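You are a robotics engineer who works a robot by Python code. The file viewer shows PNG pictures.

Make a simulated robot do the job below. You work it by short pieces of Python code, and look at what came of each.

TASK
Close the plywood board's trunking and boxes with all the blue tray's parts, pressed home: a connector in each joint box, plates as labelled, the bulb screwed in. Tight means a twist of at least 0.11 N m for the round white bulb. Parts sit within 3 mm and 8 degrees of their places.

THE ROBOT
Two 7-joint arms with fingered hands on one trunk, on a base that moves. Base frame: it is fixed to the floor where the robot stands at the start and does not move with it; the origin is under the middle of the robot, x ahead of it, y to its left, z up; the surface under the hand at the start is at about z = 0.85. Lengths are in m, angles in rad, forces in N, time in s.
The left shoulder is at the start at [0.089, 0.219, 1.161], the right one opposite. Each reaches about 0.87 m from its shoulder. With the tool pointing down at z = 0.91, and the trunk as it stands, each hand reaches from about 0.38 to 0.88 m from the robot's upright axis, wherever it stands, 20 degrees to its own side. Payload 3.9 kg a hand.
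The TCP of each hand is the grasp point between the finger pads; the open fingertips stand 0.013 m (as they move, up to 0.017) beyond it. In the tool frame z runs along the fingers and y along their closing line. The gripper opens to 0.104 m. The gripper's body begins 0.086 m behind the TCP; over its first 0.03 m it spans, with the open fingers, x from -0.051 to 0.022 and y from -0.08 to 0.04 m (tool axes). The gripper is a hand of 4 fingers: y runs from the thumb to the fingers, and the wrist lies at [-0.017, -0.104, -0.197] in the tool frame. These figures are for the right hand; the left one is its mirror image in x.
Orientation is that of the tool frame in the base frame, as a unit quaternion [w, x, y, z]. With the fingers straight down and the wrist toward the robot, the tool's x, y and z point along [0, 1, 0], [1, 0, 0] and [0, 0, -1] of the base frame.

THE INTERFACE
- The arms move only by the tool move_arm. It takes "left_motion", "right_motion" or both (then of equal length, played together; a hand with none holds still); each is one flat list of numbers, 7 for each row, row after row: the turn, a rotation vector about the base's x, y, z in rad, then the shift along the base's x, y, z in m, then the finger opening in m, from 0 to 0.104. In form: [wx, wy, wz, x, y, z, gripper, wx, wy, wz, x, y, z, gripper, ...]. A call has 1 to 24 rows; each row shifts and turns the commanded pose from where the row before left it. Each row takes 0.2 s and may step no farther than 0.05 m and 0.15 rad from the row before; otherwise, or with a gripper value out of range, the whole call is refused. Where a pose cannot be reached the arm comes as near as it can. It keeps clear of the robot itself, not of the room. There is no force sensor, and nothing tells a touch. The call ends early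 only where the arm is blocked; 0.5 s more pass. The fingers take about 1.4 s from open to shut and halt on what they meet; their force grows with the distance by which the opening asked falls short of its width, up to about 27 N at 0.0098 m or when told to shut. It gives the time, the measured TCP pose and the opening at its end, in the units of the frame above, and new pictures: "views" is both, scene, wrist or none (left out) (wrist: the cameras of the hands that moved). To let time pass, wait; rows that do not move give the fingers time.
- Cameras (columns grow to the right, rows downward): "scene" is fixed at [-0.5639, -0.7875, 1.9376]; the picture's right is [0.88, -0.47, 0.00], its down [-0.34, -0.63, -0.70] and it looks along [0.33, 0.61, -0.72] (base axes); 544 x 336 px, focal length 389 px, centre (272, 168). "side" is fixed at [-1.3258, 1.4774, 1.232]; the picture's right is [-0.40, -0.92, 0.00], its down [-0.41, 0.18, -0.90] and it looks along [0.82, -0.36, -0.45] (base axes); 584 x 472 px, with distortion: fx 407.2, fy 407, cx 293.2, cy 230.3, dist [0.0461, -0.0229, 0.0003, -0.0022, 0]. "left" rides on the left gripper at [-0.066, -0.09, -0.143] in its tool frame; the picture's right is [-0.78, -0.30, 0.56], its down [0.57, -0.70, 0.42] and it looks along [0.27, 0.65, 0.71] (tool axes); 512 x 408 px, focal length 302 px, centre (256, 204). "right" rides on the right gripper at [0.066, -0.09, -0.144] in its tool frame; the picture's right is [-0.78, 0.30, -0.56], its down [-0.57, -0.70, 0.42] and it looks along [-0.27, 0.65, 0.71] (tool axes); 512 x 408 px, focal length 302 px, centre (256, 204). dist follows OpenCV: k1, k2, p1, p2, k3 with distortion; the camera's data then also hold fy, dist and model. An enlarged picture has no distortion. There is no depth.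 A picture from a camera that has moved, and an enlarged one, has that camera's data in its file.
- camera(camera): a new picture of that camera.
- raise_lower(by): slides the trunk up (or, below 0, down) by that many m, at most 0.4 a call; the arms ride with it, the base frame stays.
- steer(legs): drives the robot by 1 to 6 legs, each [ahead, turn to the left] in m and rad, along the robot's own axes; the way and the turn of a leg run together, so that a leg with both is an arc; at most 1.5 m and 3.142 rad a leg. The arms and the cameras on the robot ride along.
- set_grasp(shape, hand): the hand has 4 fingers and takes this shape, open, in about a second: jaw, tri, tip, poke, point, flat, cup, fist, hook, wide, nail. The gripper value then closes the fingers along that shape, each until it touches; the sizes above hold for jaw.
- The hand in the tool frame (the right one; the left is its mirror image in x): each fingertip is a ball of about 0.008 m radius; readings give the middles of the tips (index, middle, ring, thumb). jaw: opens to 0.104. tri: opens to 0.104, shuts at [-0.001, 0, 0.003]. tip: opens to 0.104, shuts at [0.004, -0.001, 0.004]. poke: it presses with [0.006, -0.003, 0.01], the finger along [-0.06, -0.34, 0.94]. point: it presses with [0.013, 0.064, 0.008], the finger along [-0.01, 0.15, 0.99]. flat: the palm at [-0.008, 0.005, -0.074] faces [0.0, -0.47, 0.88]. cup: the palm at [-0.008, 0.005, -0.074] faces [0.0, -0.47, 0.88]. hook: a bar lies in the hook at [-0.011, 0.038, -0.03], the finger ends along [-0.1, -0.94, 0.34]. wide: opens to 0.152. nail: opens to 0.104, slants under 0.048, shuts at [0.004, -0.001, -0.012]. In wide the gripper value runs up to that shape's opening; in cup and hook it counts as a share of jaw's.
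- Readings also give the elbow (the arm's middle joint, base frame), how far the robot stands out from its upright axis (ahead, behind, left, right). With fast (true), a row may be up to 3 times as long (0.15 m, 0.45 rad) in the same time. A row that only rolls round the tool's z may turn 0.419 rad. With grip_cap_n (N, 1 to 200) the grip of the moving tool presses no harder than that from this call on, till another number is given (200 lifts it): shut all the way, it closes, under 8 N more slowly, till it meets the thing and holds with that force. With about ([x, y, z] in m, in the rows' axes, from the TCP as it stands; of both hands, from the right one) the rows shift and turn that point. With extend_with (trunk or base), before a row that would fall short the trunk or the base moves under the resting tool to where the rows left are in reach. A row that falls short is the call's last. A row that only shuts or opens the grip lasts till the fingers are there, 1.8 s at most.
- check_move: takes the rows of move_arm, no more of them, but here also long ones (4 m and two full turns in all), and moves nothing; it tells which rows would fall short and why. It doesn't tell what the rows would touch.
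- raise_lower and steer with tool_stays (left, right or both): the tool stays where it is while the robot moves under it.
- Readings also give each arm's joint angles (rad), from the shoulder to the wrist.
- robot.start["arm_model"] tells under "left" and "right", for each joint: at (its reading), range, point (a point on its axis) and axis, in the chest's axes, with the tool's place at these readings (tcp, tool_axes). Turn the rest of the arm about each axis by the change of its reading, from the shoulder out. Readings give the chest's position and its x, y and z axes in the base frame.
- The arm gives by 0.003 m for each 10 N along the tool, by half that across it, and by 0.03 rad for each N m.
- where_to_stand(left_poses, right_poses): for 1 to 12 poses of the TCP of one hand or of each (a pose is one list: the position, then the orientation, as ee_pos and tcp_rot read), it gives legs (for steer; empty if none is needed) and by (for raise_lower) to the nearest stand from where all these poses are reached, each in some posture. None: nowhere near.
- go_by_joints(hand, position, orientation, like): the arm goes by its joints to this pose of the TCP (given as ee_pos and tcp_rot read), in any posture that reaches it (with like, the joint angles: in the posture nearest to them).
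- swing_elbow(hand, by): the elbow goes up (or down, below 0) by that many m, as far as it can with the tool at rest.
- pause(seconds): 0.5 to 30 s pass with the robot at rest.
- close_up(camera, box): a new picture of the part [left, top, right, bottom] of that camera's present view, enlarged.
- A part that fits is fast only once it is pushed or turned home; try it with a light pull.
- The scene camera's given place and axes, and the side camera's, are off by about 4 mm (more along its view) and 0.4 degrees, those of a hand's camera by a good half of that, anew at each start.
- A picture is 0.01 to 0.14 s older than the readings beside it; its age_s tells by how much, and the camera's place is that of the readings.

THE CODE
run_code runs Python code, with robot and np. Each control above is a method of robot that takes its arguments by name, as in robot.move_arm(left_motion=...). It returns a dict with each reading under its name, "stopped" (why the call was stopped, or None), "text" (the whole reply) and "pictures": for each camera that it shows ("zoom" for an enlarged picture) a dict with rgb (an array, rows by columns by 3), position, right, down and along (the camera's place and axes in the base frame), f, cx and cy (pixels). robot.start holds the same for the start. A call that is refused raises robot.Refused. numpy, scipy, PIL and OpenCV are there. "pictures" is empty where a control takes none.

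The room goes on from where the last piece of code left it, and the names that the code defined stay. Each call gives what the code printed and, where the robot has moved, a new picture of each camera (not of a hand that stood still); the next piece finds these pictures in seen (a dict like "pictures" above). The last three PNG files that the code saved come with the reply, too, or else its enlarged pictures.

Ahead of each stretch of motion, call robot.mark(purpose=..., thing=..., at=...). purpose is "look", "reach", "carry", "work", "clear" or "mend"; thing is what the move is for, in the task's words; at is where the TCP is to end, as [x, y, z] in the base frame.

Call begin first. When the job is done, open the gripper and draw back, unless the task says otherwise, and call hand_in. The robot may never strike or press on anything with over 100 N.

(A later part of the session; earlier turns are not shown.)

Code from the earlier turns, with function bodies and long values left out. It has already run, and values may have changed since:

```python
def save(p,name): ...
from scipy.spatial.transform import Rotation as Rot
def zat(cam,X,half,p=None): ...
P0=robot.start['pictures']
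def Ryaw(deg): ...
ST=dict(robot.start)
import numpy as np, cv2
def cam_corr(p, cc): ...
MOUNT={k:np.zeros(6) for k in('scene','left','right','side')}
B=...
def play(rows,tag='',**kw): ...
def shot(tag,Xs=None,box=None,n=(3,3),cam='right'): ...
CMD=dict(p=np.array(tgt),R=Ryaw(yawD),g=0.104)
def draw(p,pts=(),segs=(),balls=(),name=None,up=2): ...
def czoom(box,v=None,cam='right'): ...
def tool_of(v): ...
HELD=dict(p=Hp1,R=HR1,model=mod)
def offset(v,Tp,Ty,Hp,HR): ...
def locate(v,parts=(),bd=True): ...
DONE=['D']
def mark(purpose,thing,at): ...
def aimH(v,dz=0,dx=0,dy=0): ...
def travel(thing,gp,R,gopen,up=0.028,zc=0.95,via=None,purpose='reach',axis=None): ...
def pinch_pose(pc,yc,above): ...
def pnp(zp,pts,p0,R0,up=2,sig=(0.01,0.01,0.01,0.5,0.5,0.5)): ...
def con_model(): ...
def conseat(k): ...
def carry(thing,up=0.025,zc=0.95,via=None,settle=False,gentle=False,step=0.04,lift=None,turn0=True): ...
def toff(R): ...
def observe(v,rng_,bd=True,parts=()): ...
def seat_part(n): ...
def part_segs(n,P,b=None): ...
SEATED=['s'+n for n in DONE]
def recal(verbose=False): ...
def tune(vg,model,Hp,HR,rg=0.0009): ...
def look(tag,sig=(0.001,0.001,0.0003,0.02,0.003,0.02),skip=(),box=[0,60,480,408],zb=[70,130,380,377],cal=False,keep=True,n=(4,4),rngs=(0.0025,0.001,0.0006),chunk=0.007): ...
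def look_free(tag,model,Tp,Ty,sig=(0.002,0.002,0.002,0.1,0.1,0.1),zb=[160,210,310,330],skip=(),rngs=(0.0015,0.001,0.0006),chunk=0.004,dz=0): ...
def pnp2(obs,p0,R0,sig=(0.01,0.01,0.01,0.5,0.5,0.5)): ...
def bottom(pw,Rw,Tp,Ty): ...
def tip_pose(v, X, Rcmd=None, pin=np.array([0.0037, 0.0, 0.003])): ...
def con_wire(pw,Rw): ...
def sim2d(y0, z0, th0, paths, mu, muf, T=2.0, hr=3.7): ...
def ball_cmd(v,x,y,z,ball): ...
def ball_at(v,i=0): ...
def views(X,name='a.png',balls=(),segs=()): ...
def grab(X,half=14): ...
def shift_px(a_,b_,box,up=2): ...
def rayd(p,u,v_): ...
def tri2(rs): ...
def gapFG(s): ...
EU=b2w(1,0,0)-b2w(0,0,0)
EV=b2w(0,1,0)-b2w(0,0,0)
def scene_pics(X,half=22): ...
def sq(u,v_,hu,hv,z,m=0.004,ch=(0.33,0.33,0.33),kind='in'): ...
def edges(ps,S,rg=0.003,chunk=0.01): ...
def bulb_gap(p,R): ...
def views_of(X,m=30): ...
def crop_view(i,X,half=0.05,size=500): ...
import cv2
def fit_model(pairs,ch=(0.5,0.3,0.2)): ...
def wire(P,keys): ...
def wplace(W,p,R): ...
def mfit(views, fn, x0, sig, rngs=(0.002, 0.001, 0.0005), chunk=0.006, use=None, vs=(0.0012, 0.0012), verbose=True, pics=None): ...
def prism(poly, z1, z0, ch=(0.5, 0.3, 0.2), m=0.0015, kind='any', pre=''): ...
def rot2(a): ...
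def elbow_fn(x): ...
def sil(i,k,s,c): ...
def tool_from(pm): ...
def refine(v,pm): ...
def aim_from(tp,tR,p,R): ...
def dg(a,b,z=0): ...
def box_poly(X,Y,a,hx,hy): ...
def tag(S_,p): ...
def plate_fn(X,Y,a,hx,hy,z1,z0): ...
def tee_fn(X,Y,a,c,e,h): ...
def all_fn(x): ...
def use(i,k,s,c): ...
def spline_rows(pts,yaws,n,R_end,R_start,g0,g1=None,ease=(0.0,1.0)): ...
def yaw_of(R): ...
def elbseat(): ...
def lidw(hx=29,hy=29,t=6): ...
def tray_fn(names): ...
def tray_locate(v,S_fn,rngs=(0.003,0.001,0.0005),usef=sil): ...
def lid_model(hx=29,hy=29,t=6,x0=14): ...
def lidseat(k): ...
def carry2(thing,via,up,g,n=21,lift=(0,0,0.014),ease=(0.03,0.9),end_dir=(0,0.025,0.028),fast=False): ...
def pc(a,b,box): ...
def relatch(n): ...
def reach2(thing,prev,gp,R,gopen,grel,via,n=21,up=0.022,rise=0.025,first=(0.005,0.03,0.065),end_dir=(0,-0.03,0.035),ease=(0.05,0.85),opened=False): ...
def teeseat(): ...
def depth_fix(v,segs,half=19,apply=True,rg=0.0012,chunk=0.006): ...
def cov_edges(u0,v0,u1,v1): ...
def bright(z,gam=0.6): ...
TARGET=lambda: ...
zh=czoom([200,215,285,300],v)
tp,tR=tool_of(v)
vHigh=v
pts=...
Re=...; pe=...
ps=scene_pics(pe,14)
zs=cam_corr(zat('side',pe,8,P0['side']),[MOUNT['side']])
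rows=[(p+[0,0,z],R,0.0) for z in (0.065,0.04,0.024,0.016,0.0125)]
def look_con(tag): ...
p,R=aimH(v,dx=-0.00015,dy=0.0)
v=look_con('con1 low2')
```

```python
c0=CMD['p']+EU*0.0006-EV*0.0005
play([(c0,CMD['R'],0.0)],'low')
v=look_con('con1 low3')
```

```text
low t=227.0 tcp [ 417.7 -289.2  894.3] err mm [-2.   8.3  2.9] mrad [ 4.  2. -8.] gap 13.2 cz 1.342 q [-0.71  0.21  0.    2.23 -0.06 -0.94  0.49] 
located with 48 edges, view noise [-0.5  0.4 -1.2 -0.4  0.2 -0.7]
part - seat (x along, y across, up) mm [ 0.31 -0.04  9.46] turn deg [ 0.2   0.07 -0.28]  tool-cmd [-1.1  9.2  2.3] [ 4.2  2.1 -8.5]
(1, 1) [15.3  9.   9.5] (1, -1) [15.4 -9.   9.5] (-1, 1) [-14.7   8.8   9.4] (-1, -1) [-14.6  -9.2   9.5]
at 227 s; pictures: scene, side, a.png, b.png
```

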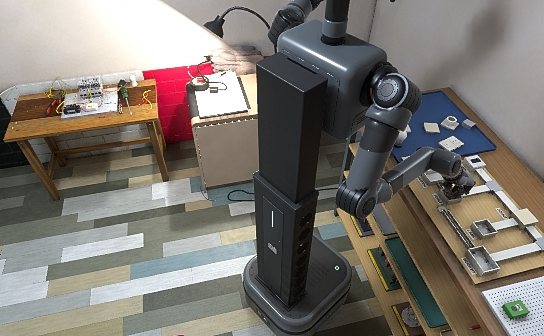

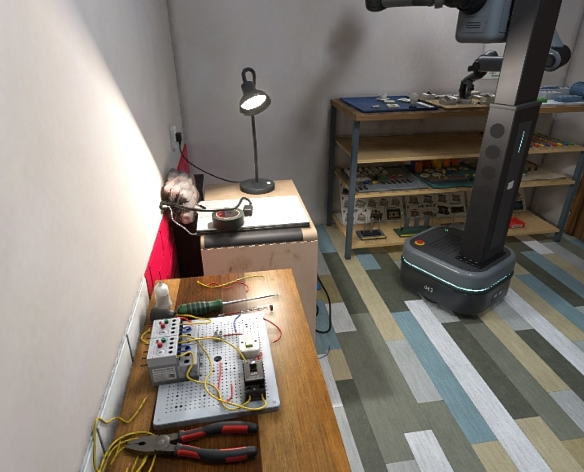

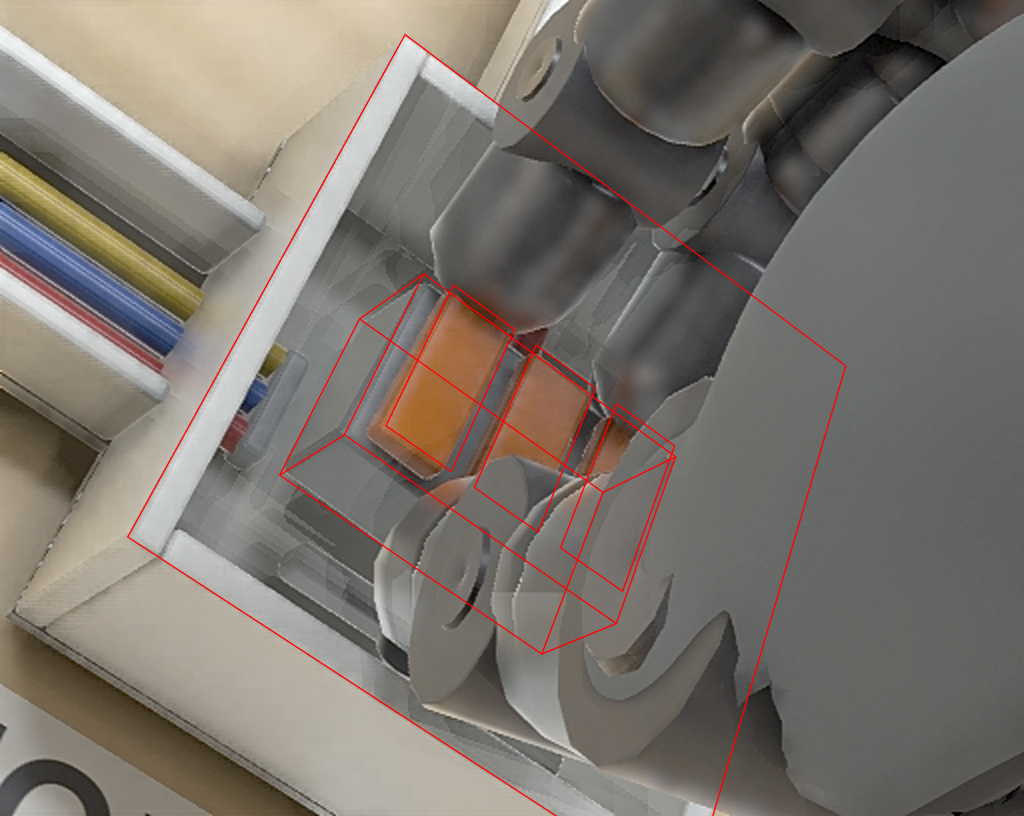

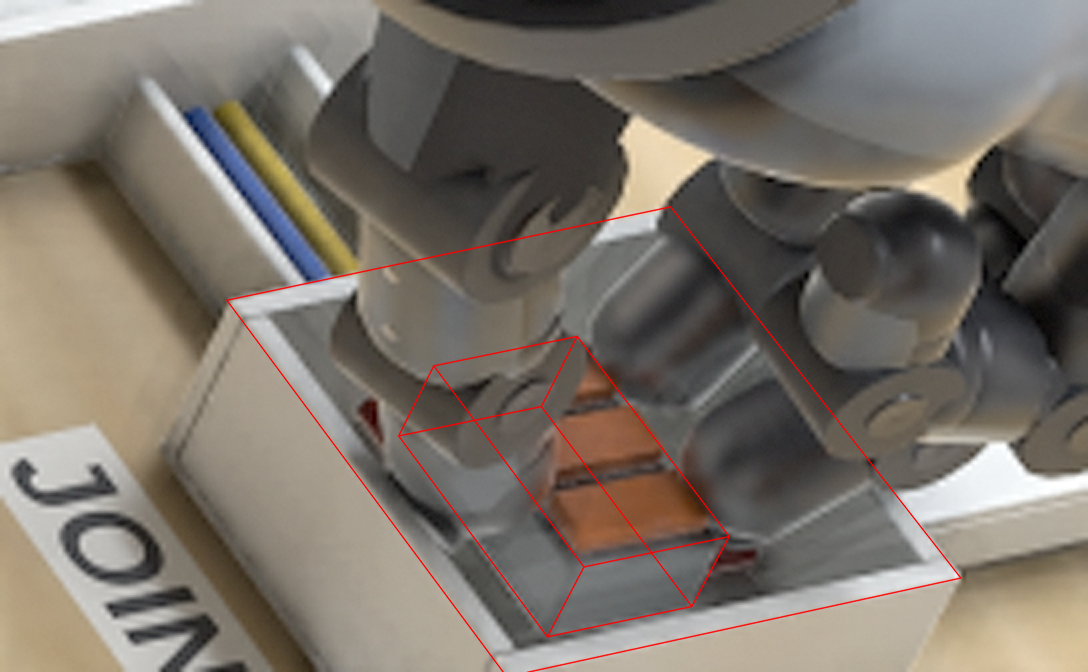

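```python
c0=CMD['p']+[0,0,0.0026]
play([(c0,CMD['R'],0.0)],'low')
v=look_con('con1 low4')
zh=czoom([200,215,285,300],v); zH=czoom([200,215,285,300],vHigh)
print('lever shift vs free state',pc(zH,zh,(330,380,520,540)))
```

```text
low t=227.5 tcp [ 419.2 -291.2  895.5] err mm [-0.5  6.3  1.5] mrad [  7.   5. -11.] gap 13.2 cz 1.342 q [-0.71  0.23  0.    2.24 -0.05 -0.94  0.51] 
located with 45 edges, view noise [-0.5  1.2 -0.  -0.   0.1 -2.1]
part - seat (x along, y across, up) mm [-1.03  0.89 10.91] turn deg [ 0.34  0.12 -0.35]  tool-cmd [-0.4  7.6  1.1] [ 5.5  4.2 -9.7]
(1, 1) [13.9  9.9 10.9] (1, -1) [14.1 -8.1 11. ] (-1, 1) [-16.1   9.7  10.8] (-1, -1) [-15.9  -8.3  10.9] 
lever shift vs free state (array([ 0.1, -0. ]), 0.98)
at 227 s; pictures: scene, side, a.png, b.png
```

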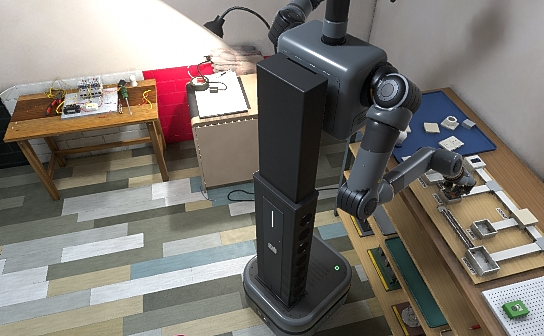

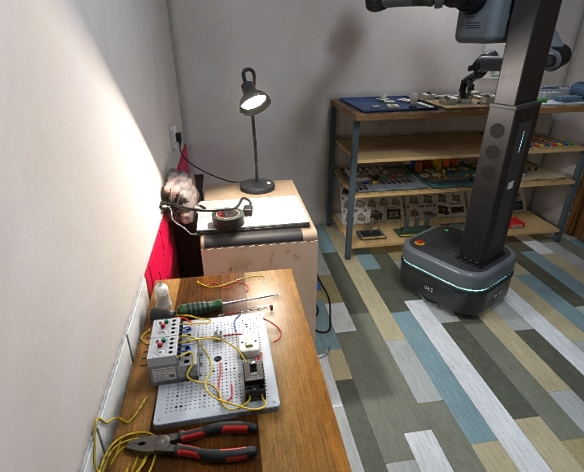

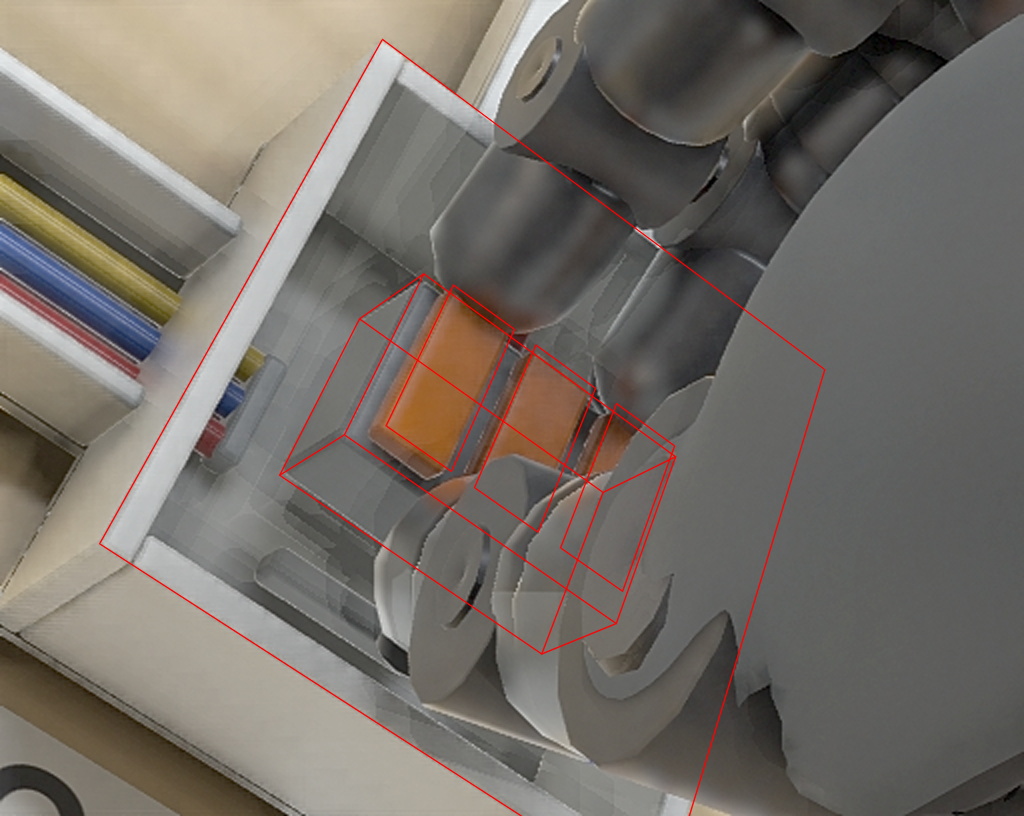

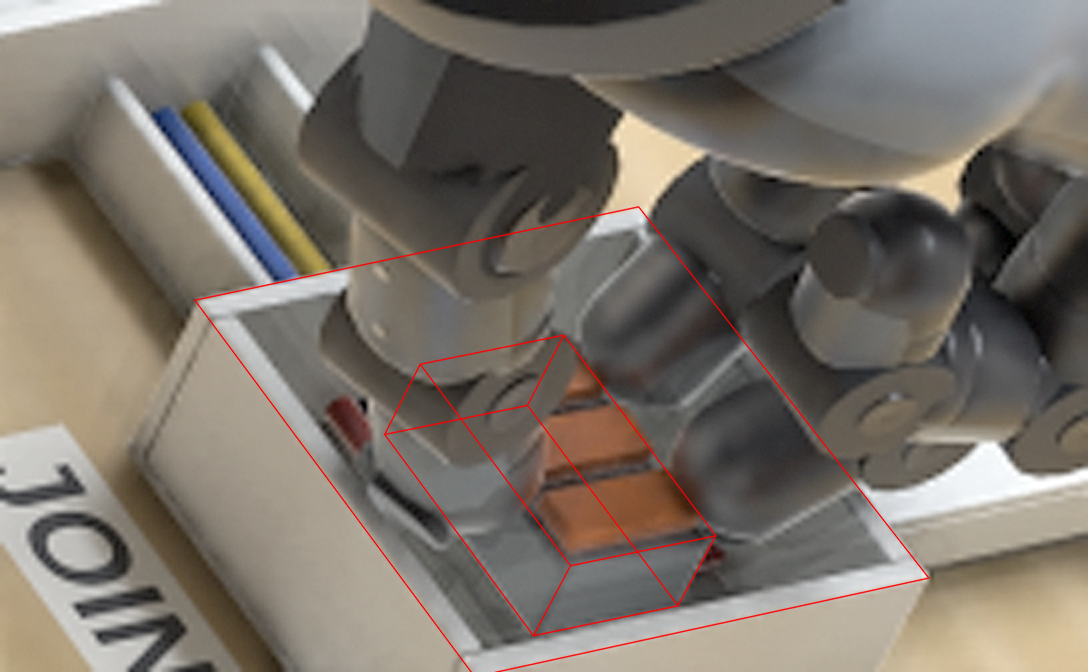

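```python
c0=CMD['p']-EU*0.0009+EV*0.001
play([(c0,CMD['R'],0.0)],'low')
v=look_con('con1 low5')
zh=czoom([200,215,285,300],v); print('lever shift vs free state',pc(zH,zh,(330,380,520,540)))
```

```text
low t=227.8 tcp [ 419.  -289.5  897. ] err mm [-0.   6.8  3. ] mrad [  4.   2. -11.] gap 13.2 cz 1.342 q [-0.71  0.23 -0.    2.24 -0.05 -0.94  0.51] 
located with 47 edges, view noise [-0.7  1.2 -0.7 -2.3  1.9  0.2]
part - seat (x along, y across, up) mm [ 0.2   0.21 12.06] turn deg [ 0.28  0.09 -0.29]  tool-cmd [-0.2  7.8  2.3] [ 4.8  3.4 -8.7]
(1, 1) [15.2  9.2 12. ] (1, -1) [15.3 -8.8 12.1] (-1, 1) [-14.8   9.1  12. ] (-1, -1) [-14.7  -8.9  12.1] 
lever shift vs free state (array([ 0., -0.]), 0.94)
at 228 s; pictures: scene, side, a.png, b.png
```

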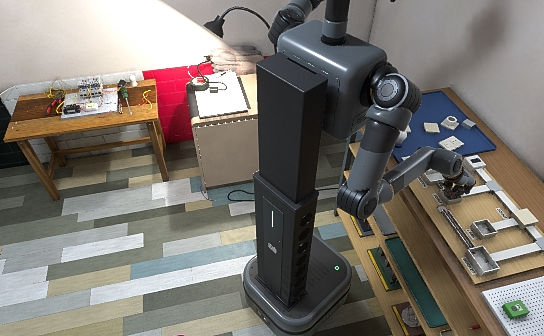

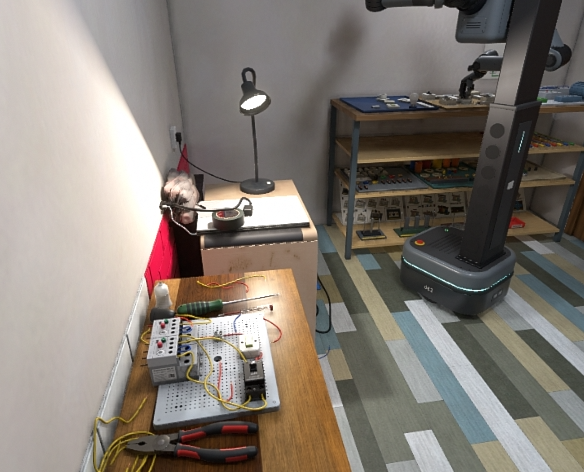

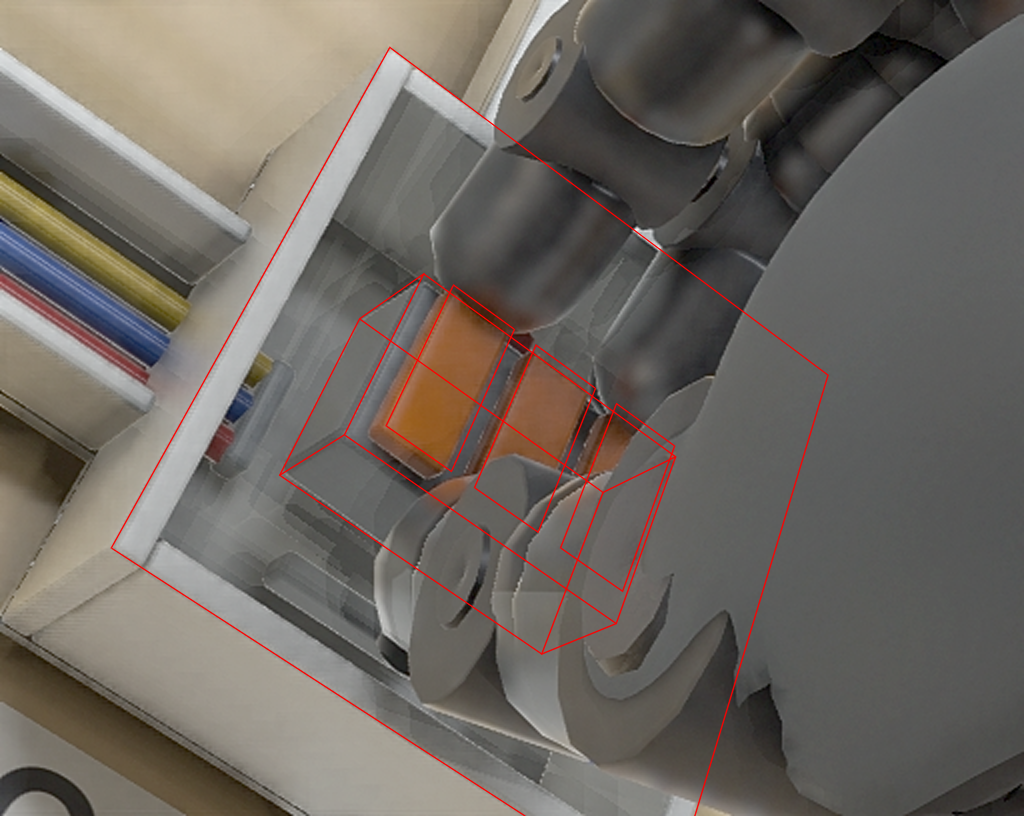

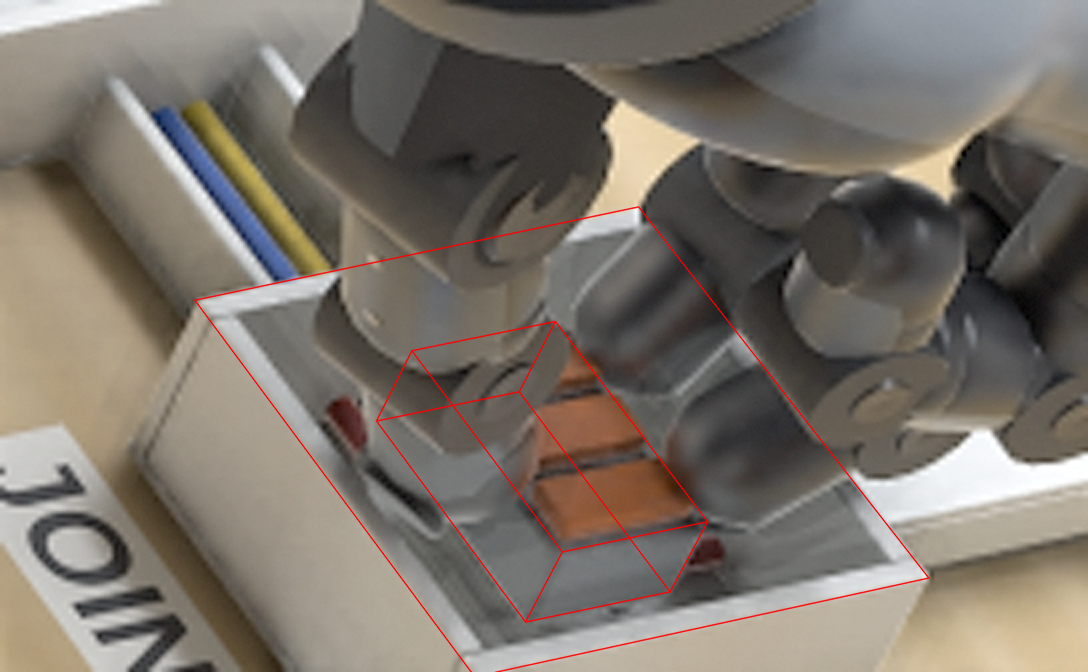

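```python
play([(CMD['p'],CMD['R'],0.019)],'release'); print(ST['right_fingertips'])
v=shot('con1 in',box=[0,60,480,408],n=(4,4)); v['skip']=['t'+k for k in DONE]+DONE; locate(v,parts=SEATED)
Tp,Ty=TARGET(); cw=con_wire(Tp,Ryaw(Ty))
draw(bright(czoom([180,200,310,320],v),0.6),segs=cw,name='a.png')
ps=scene_pics(Tp,14); draw(bright(ps[0],0.7),segs=cw[12:],name='b.png')
```

```text
release t=229.1 tcp [ 419.3 -289.6  896.9] err mm [0.3 6.7 2.9] mrad [  6.   4. -11.] gap 17.6 cz 1.342 q [-0.71  0.23  0.    2.24 -0.05 -0.94  0.51] 
[[0.0077, 0.0171, 0.0048], [-0.0112, 0.0144, 0.0028], [-0.0305, -0.0059, -0.0591], [-0.001, -0.0162, 0.004]]
located with 50 edges, view noise [-0.7  1.2 -0.7 -2.4  1.6  0.2]
at 229 s; pictures: scene, right, side, a.png, b.png
```

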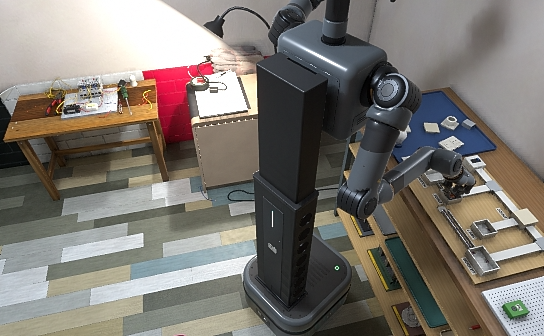

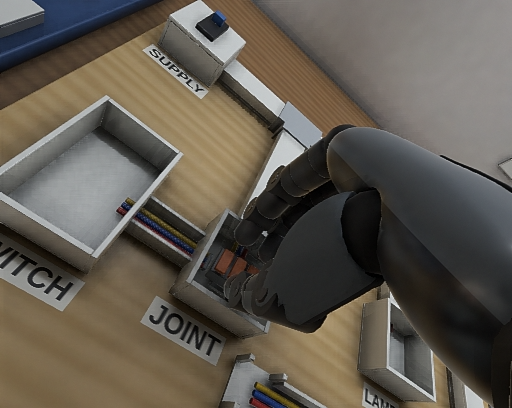

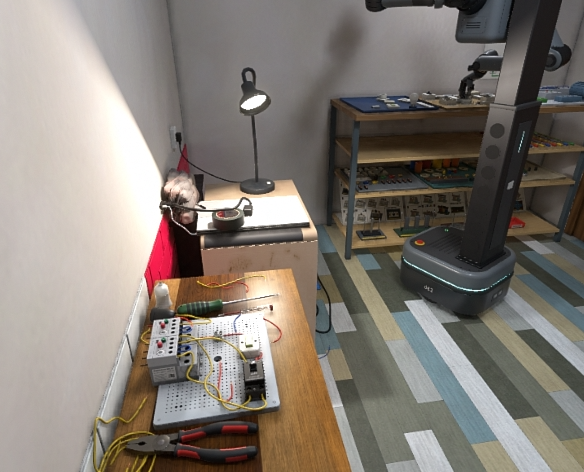

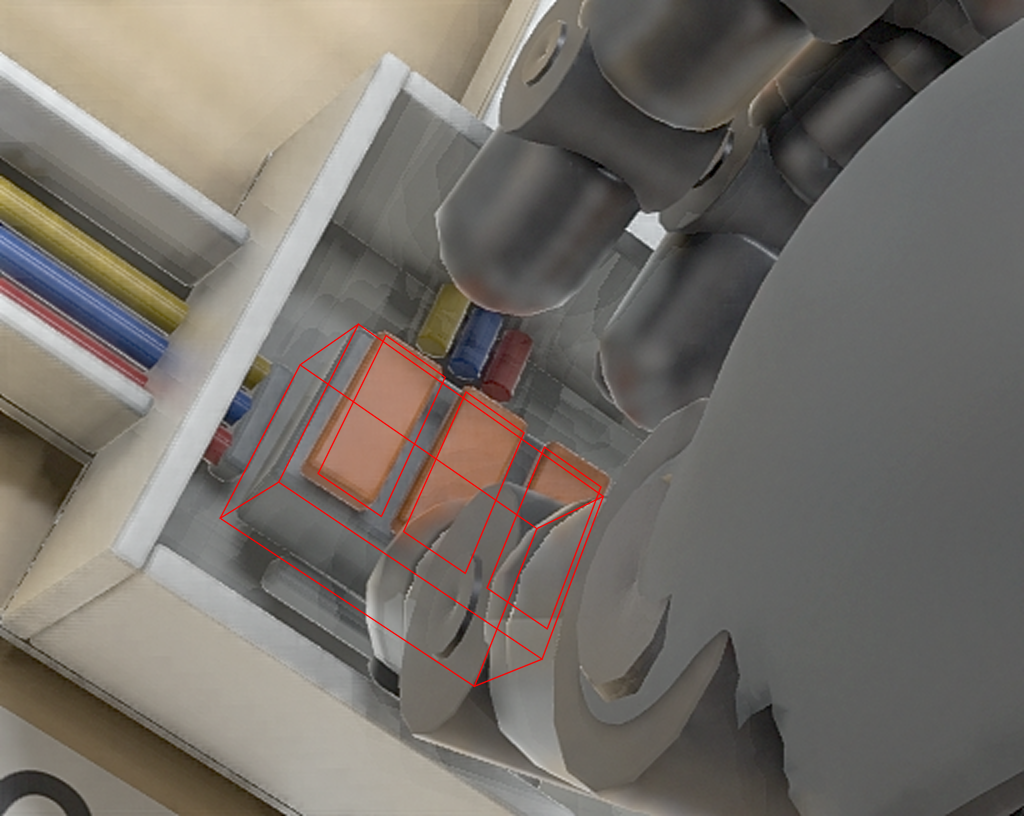

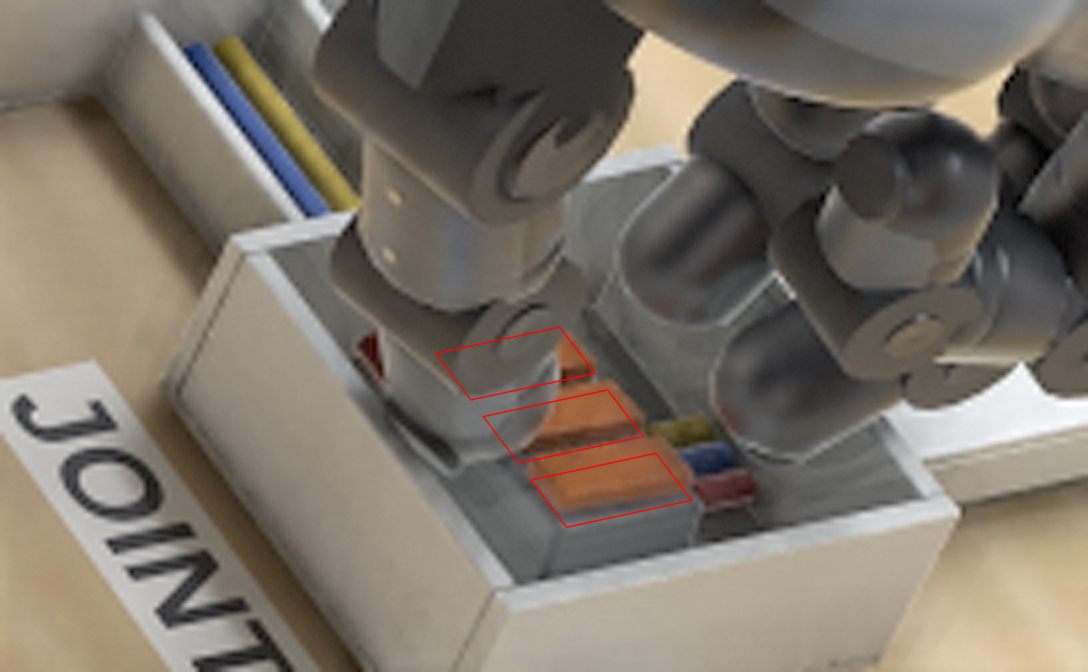

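```python
zh=czoom([195,230,281,300],v); draw(bright(zh,0.6),name='a.png')
zsn=scene_pics(Tp,14)[0]; im=zsn['rgb'][140:310,220:400]; im=cv2.resize((np.clip((im/255.)**0.7,0,1)*255).astype(np.uint8),None,fx=6,fy=6,interpolation=cv2.INTER_CUBIC); save(im,'b.png')
pts=[((12.8,7.6,0.7),(383,332)),((6.2,7.6,0.7),(441,376)),((3.3,7.6,0.7),(468,388)),((-3.3,7.6,0.7),(526,432)),((-6.2,7.6,0.7),(552,443)),((-12.8,7.6,0.7),(609,485)),((12.8,-7.6,3),(302,468)),((6.2,-7.6,3),(363,510)),((14.8,-8.8,14.8),(237,518))]
z0=czoom([180,200,310,320],v)
pe,Re=pnp2([(z0,pts,2),(zsn,[((-6.2,7.6,0.7),(648,436)),((-12.8,-7.6,3),(556,513)),((-14.8,8.8,3.2),(700,503))],2)],Tp+[0,0,0.003],Ryaw(Ty))
tp,tR=tool_of(v); offset(v,Tp,Ty,tR.T@(pe-tp),tR.T@Re); bottom(pe,Re,Tp,Ty)
draw(bright(zh,0.6),segs=con_wire(pe,Re),name='c.png')
```

```text
res [ 0.4  0.9  0.7 -1.6  0.1  1.   0.2 -1.7 -0.1  1.3  0.3 -0.5 -0.6  1.4
 -0.2  0.6 -2.1 -0.5  2.6  0.6 -0.8 -1.3  0.1  0.2]
part - seat (x along, y across, up) mm [ 1.15 -0.4   2.41] turn deg [ 0.94 -8.41 -3.67]  tool-cmd [0.1 7.7 2.3] [ 5.4  3.6 -8.7]
(1, 1) [13.2  9.2  0.3] (1, -1) [14.4 -8.8  0.5] (-1, 1) [-16.4   7.3   4.7] (-1, -1) [-15.3 -10.6   4.9]
at 229 s; pictures: a.png, b.png, c.png
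```

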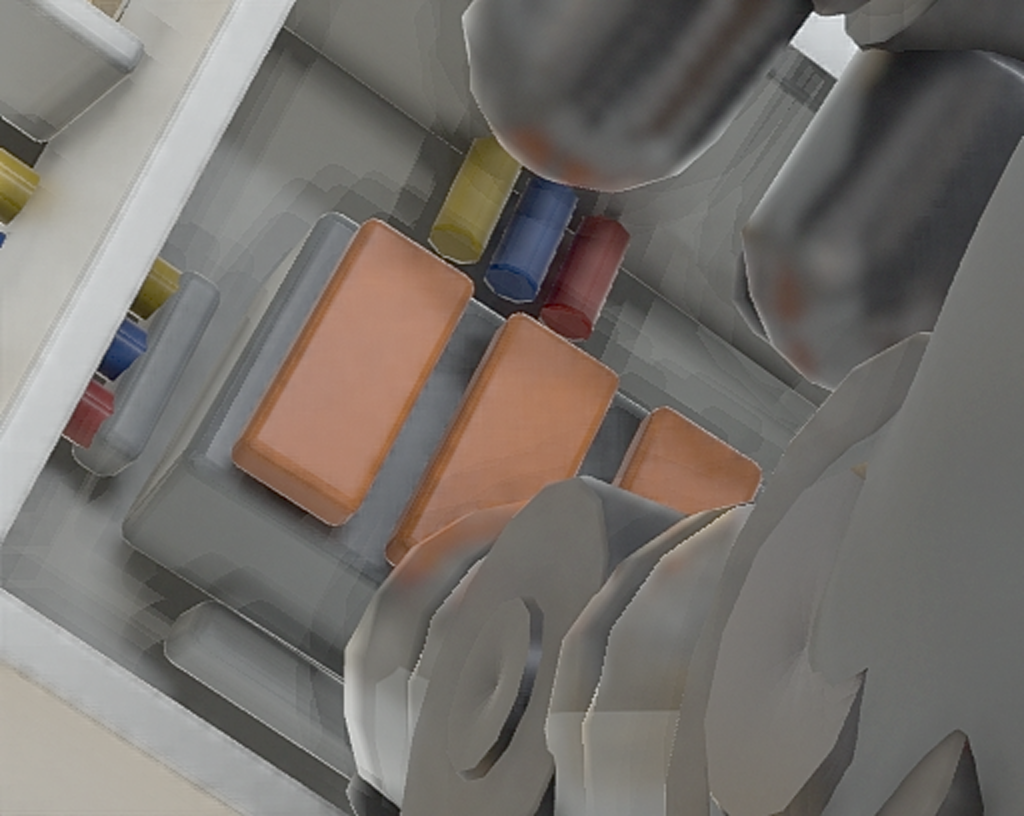

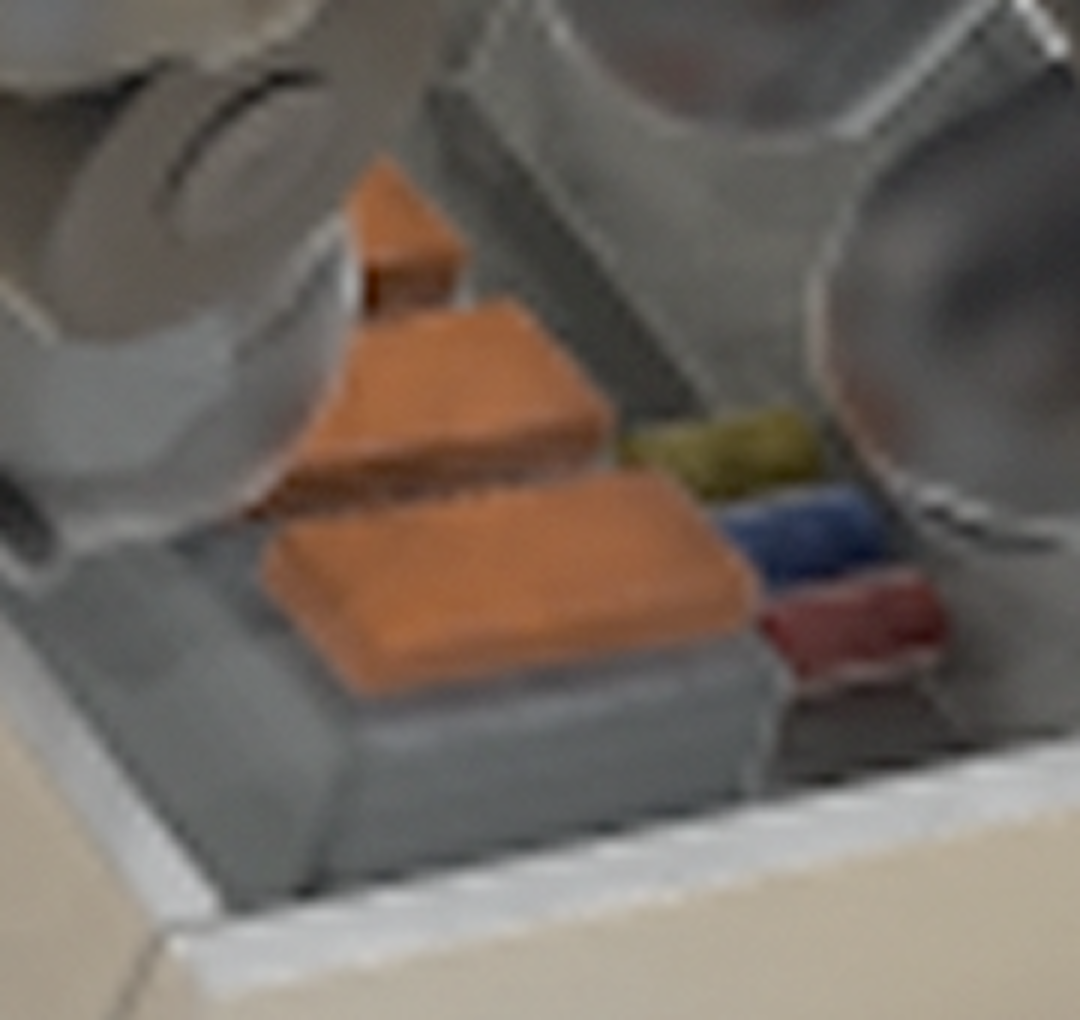

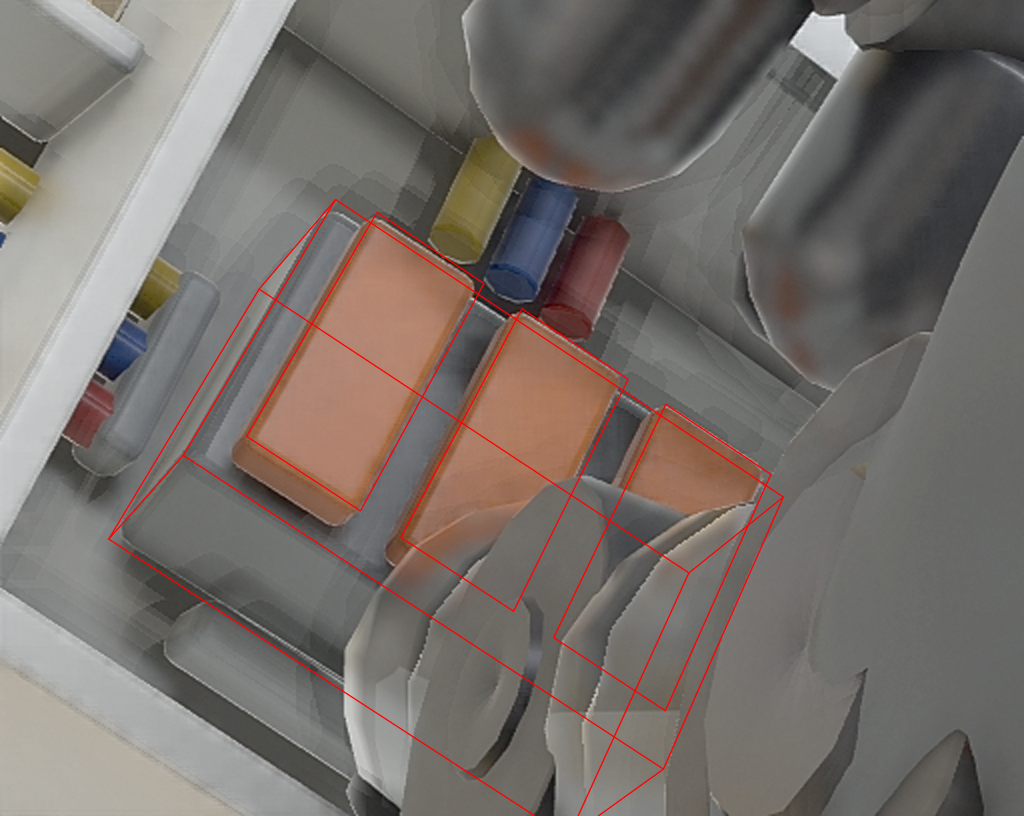

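```python
TR=Ryaw(Ty); ex,ey=TR[:,0],TR[:,1]; fl=Tp-[0,0,0.015]
mark('work','connector',fl+ex*0.004-ey*0.005+[0,0,0.027])
tgt=fl+ex*0.003-ey*0.0065+[0,0,0.0336]; p,R=aim_from(tp,tR,tgt,Ryaw(Ty)@Rot.from_rotvec([-0.01,0,0]).as_matrix())
c0=CMD['p']
play([(c0+[0,0,0.0035],CMD['R'],0.017),(c0+[0,0,0.0035],CMD['R'],0.006),((c0+p)/2+[0,0,0.002],R,0.001),(p,R,0.001)],'over'); print(ST['right_fingertips'])
v=shot('con1 over',box=[0,60,480,408],n=(4,4)); v['skip']=['t'+k for k in DONE]+DONE; locate(v,parts=SEATED)
print([np.round(ball_at(v,i),1) for i in (0,1,3)])
draw(bright(czoom([180,200,310,320],v),0.6),segs=con_wire(pe,Re)[12:],name='a.png')
ps=scene_pics(Tp,14); draw(bright(ps[0],0.7),segs=con_wire(pe,Re)[12:],name='b.png')
```

```text
over t=231.0 tcp [ 413.6 -286.9  899.5] err mm [1.1 6.  2.5] mrad [  1.   5. -12.] gap 0.0 cz 1.343 q [-0.73  0.22 -0.03  2.25 -0.12 -0.96  0.56] 
[[0.0075, 0.0056, 0.0037], [-0.0109, 0.0047, 0.0028], [-0.03, -0.0069, -0.0535], [0.0004, -0.0072, 0.0033]]
located with 53 edges, view noise [-0.7  0.1  0.7 -0.9  0.6 -1.2]
[array([10.5, -0.6, 28.7]), array([-7.9, -1.6, 29.7]), array([  3.4, -13.5,  29. ])]
at 231 s; pictures: scene, right, side, a.png, b.png
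```

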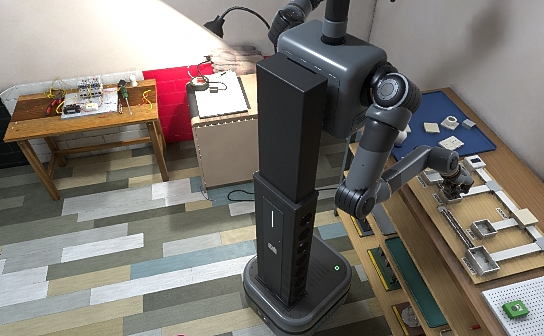

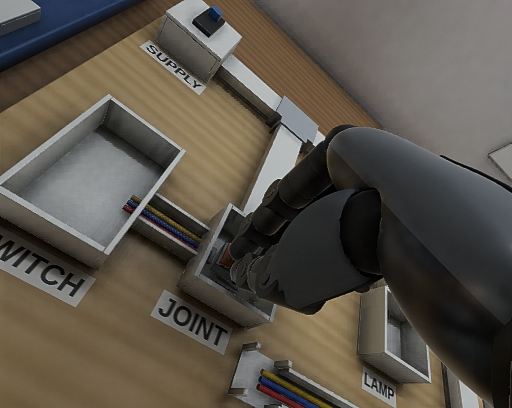

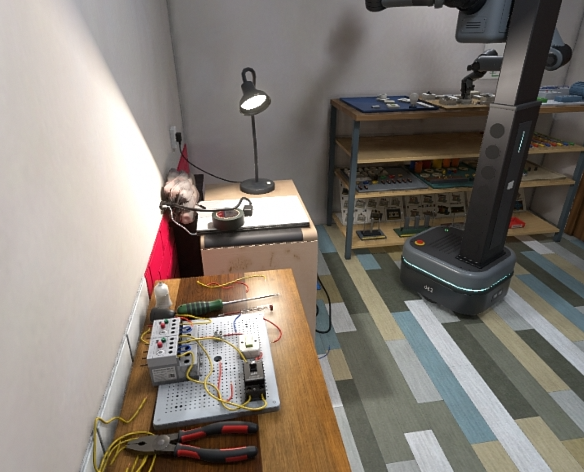

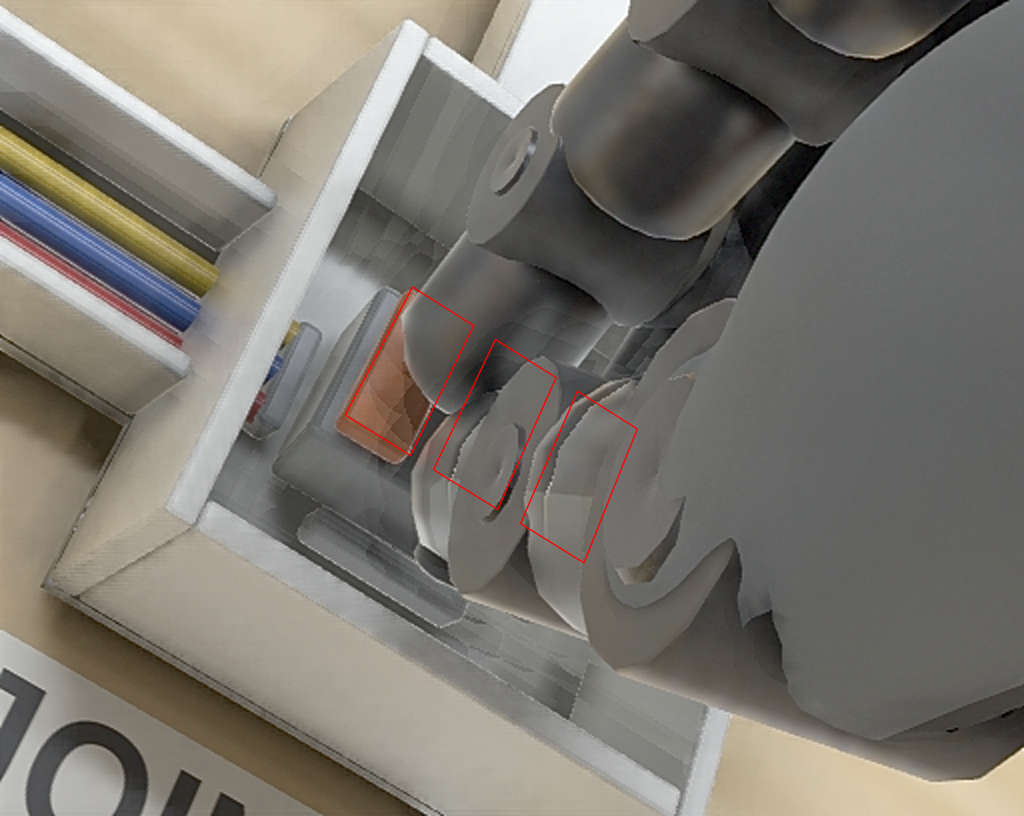

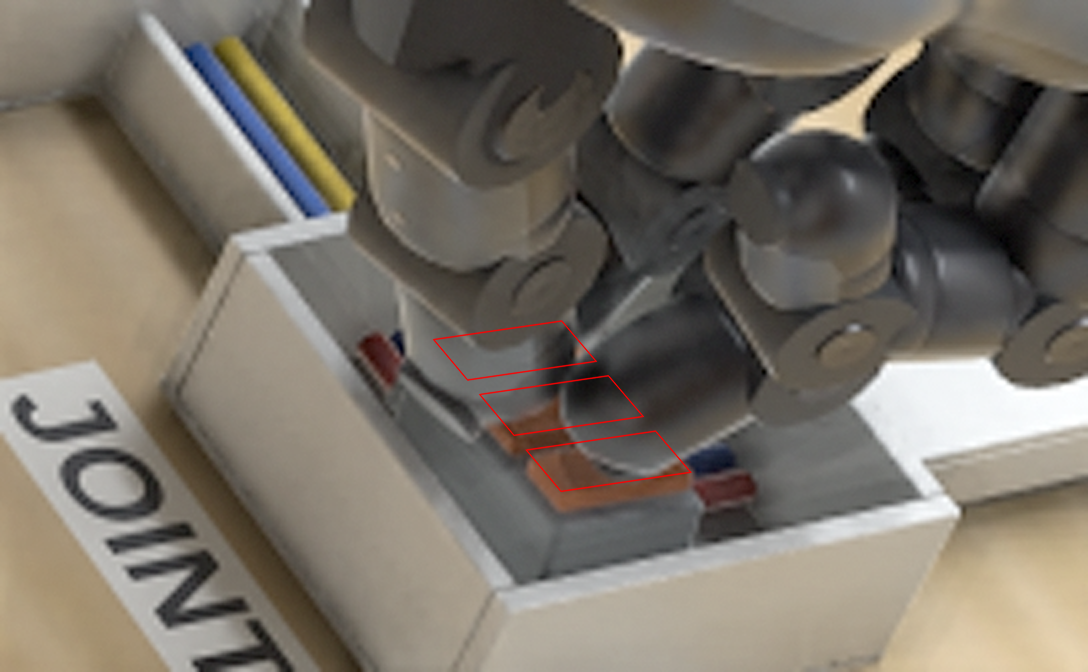

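```python
c0=CMD['p'].copy(); R=CMD['R']
rows=[(c0+ex*x*1e-3+ey*y*1e-3-[0,0,z*1e-3],R,0.001) for x,y,z in ((0,0.8,2.2),(0,1.0,4.2),(1.3,2.2,4.8),(2.3,3.2,5.8),(2.3,3.2,9.0))]
play(rows,'nudge'); print(ST['right_fingertips'])
v=shot('con1 press',box=[0,60,480,408],n=(4,4)); v['skip']=['t'+k for k in DONE]+DONE; locate(v,parts=SEATED)
print([np.round(ball_at(v,i),1) for i in (0,1,3)], np.round((tool_of(v)[0]-CMD['p'])*1e3,1))
draw(bright(czoom([180,200,310,320],v),0.6),segs=cw,name='a.png')
ps=scene_pics(Tp,14); draw(bright(ps[0],0.7),segs=cw[:12],name='b.png')
```

```text
nudge t=232.5 tcp [ 416.6 -285.3  892.5] err mm [0.4 6.1 4.5] mrad [  3.  -1. -12.] gap 0.0 cz 1.343 q [-0.71  0.21 -0.03  2.22 -0.12 -0.94  0.57] 
[[0.0063, 0.0052, 0.0033], [-0.0109, 0.0047, 0.0028], [-0.0294, -0.0065, -0.0602], [0.0004, -0.0065, 0.0029]]
located with 49 edges, view noise [ 0.7 -0.2 -0.  -0.4  1.4 -0.2]
[array([11.3,  2.4, 22.9]), array([-5.9,  1.8, 23.5]), array([ 5.4, -9.4, 23.2])] [0.4 7.3 3.8]
at 232 s; pictures: scene, right, side, a.png, b.png
```

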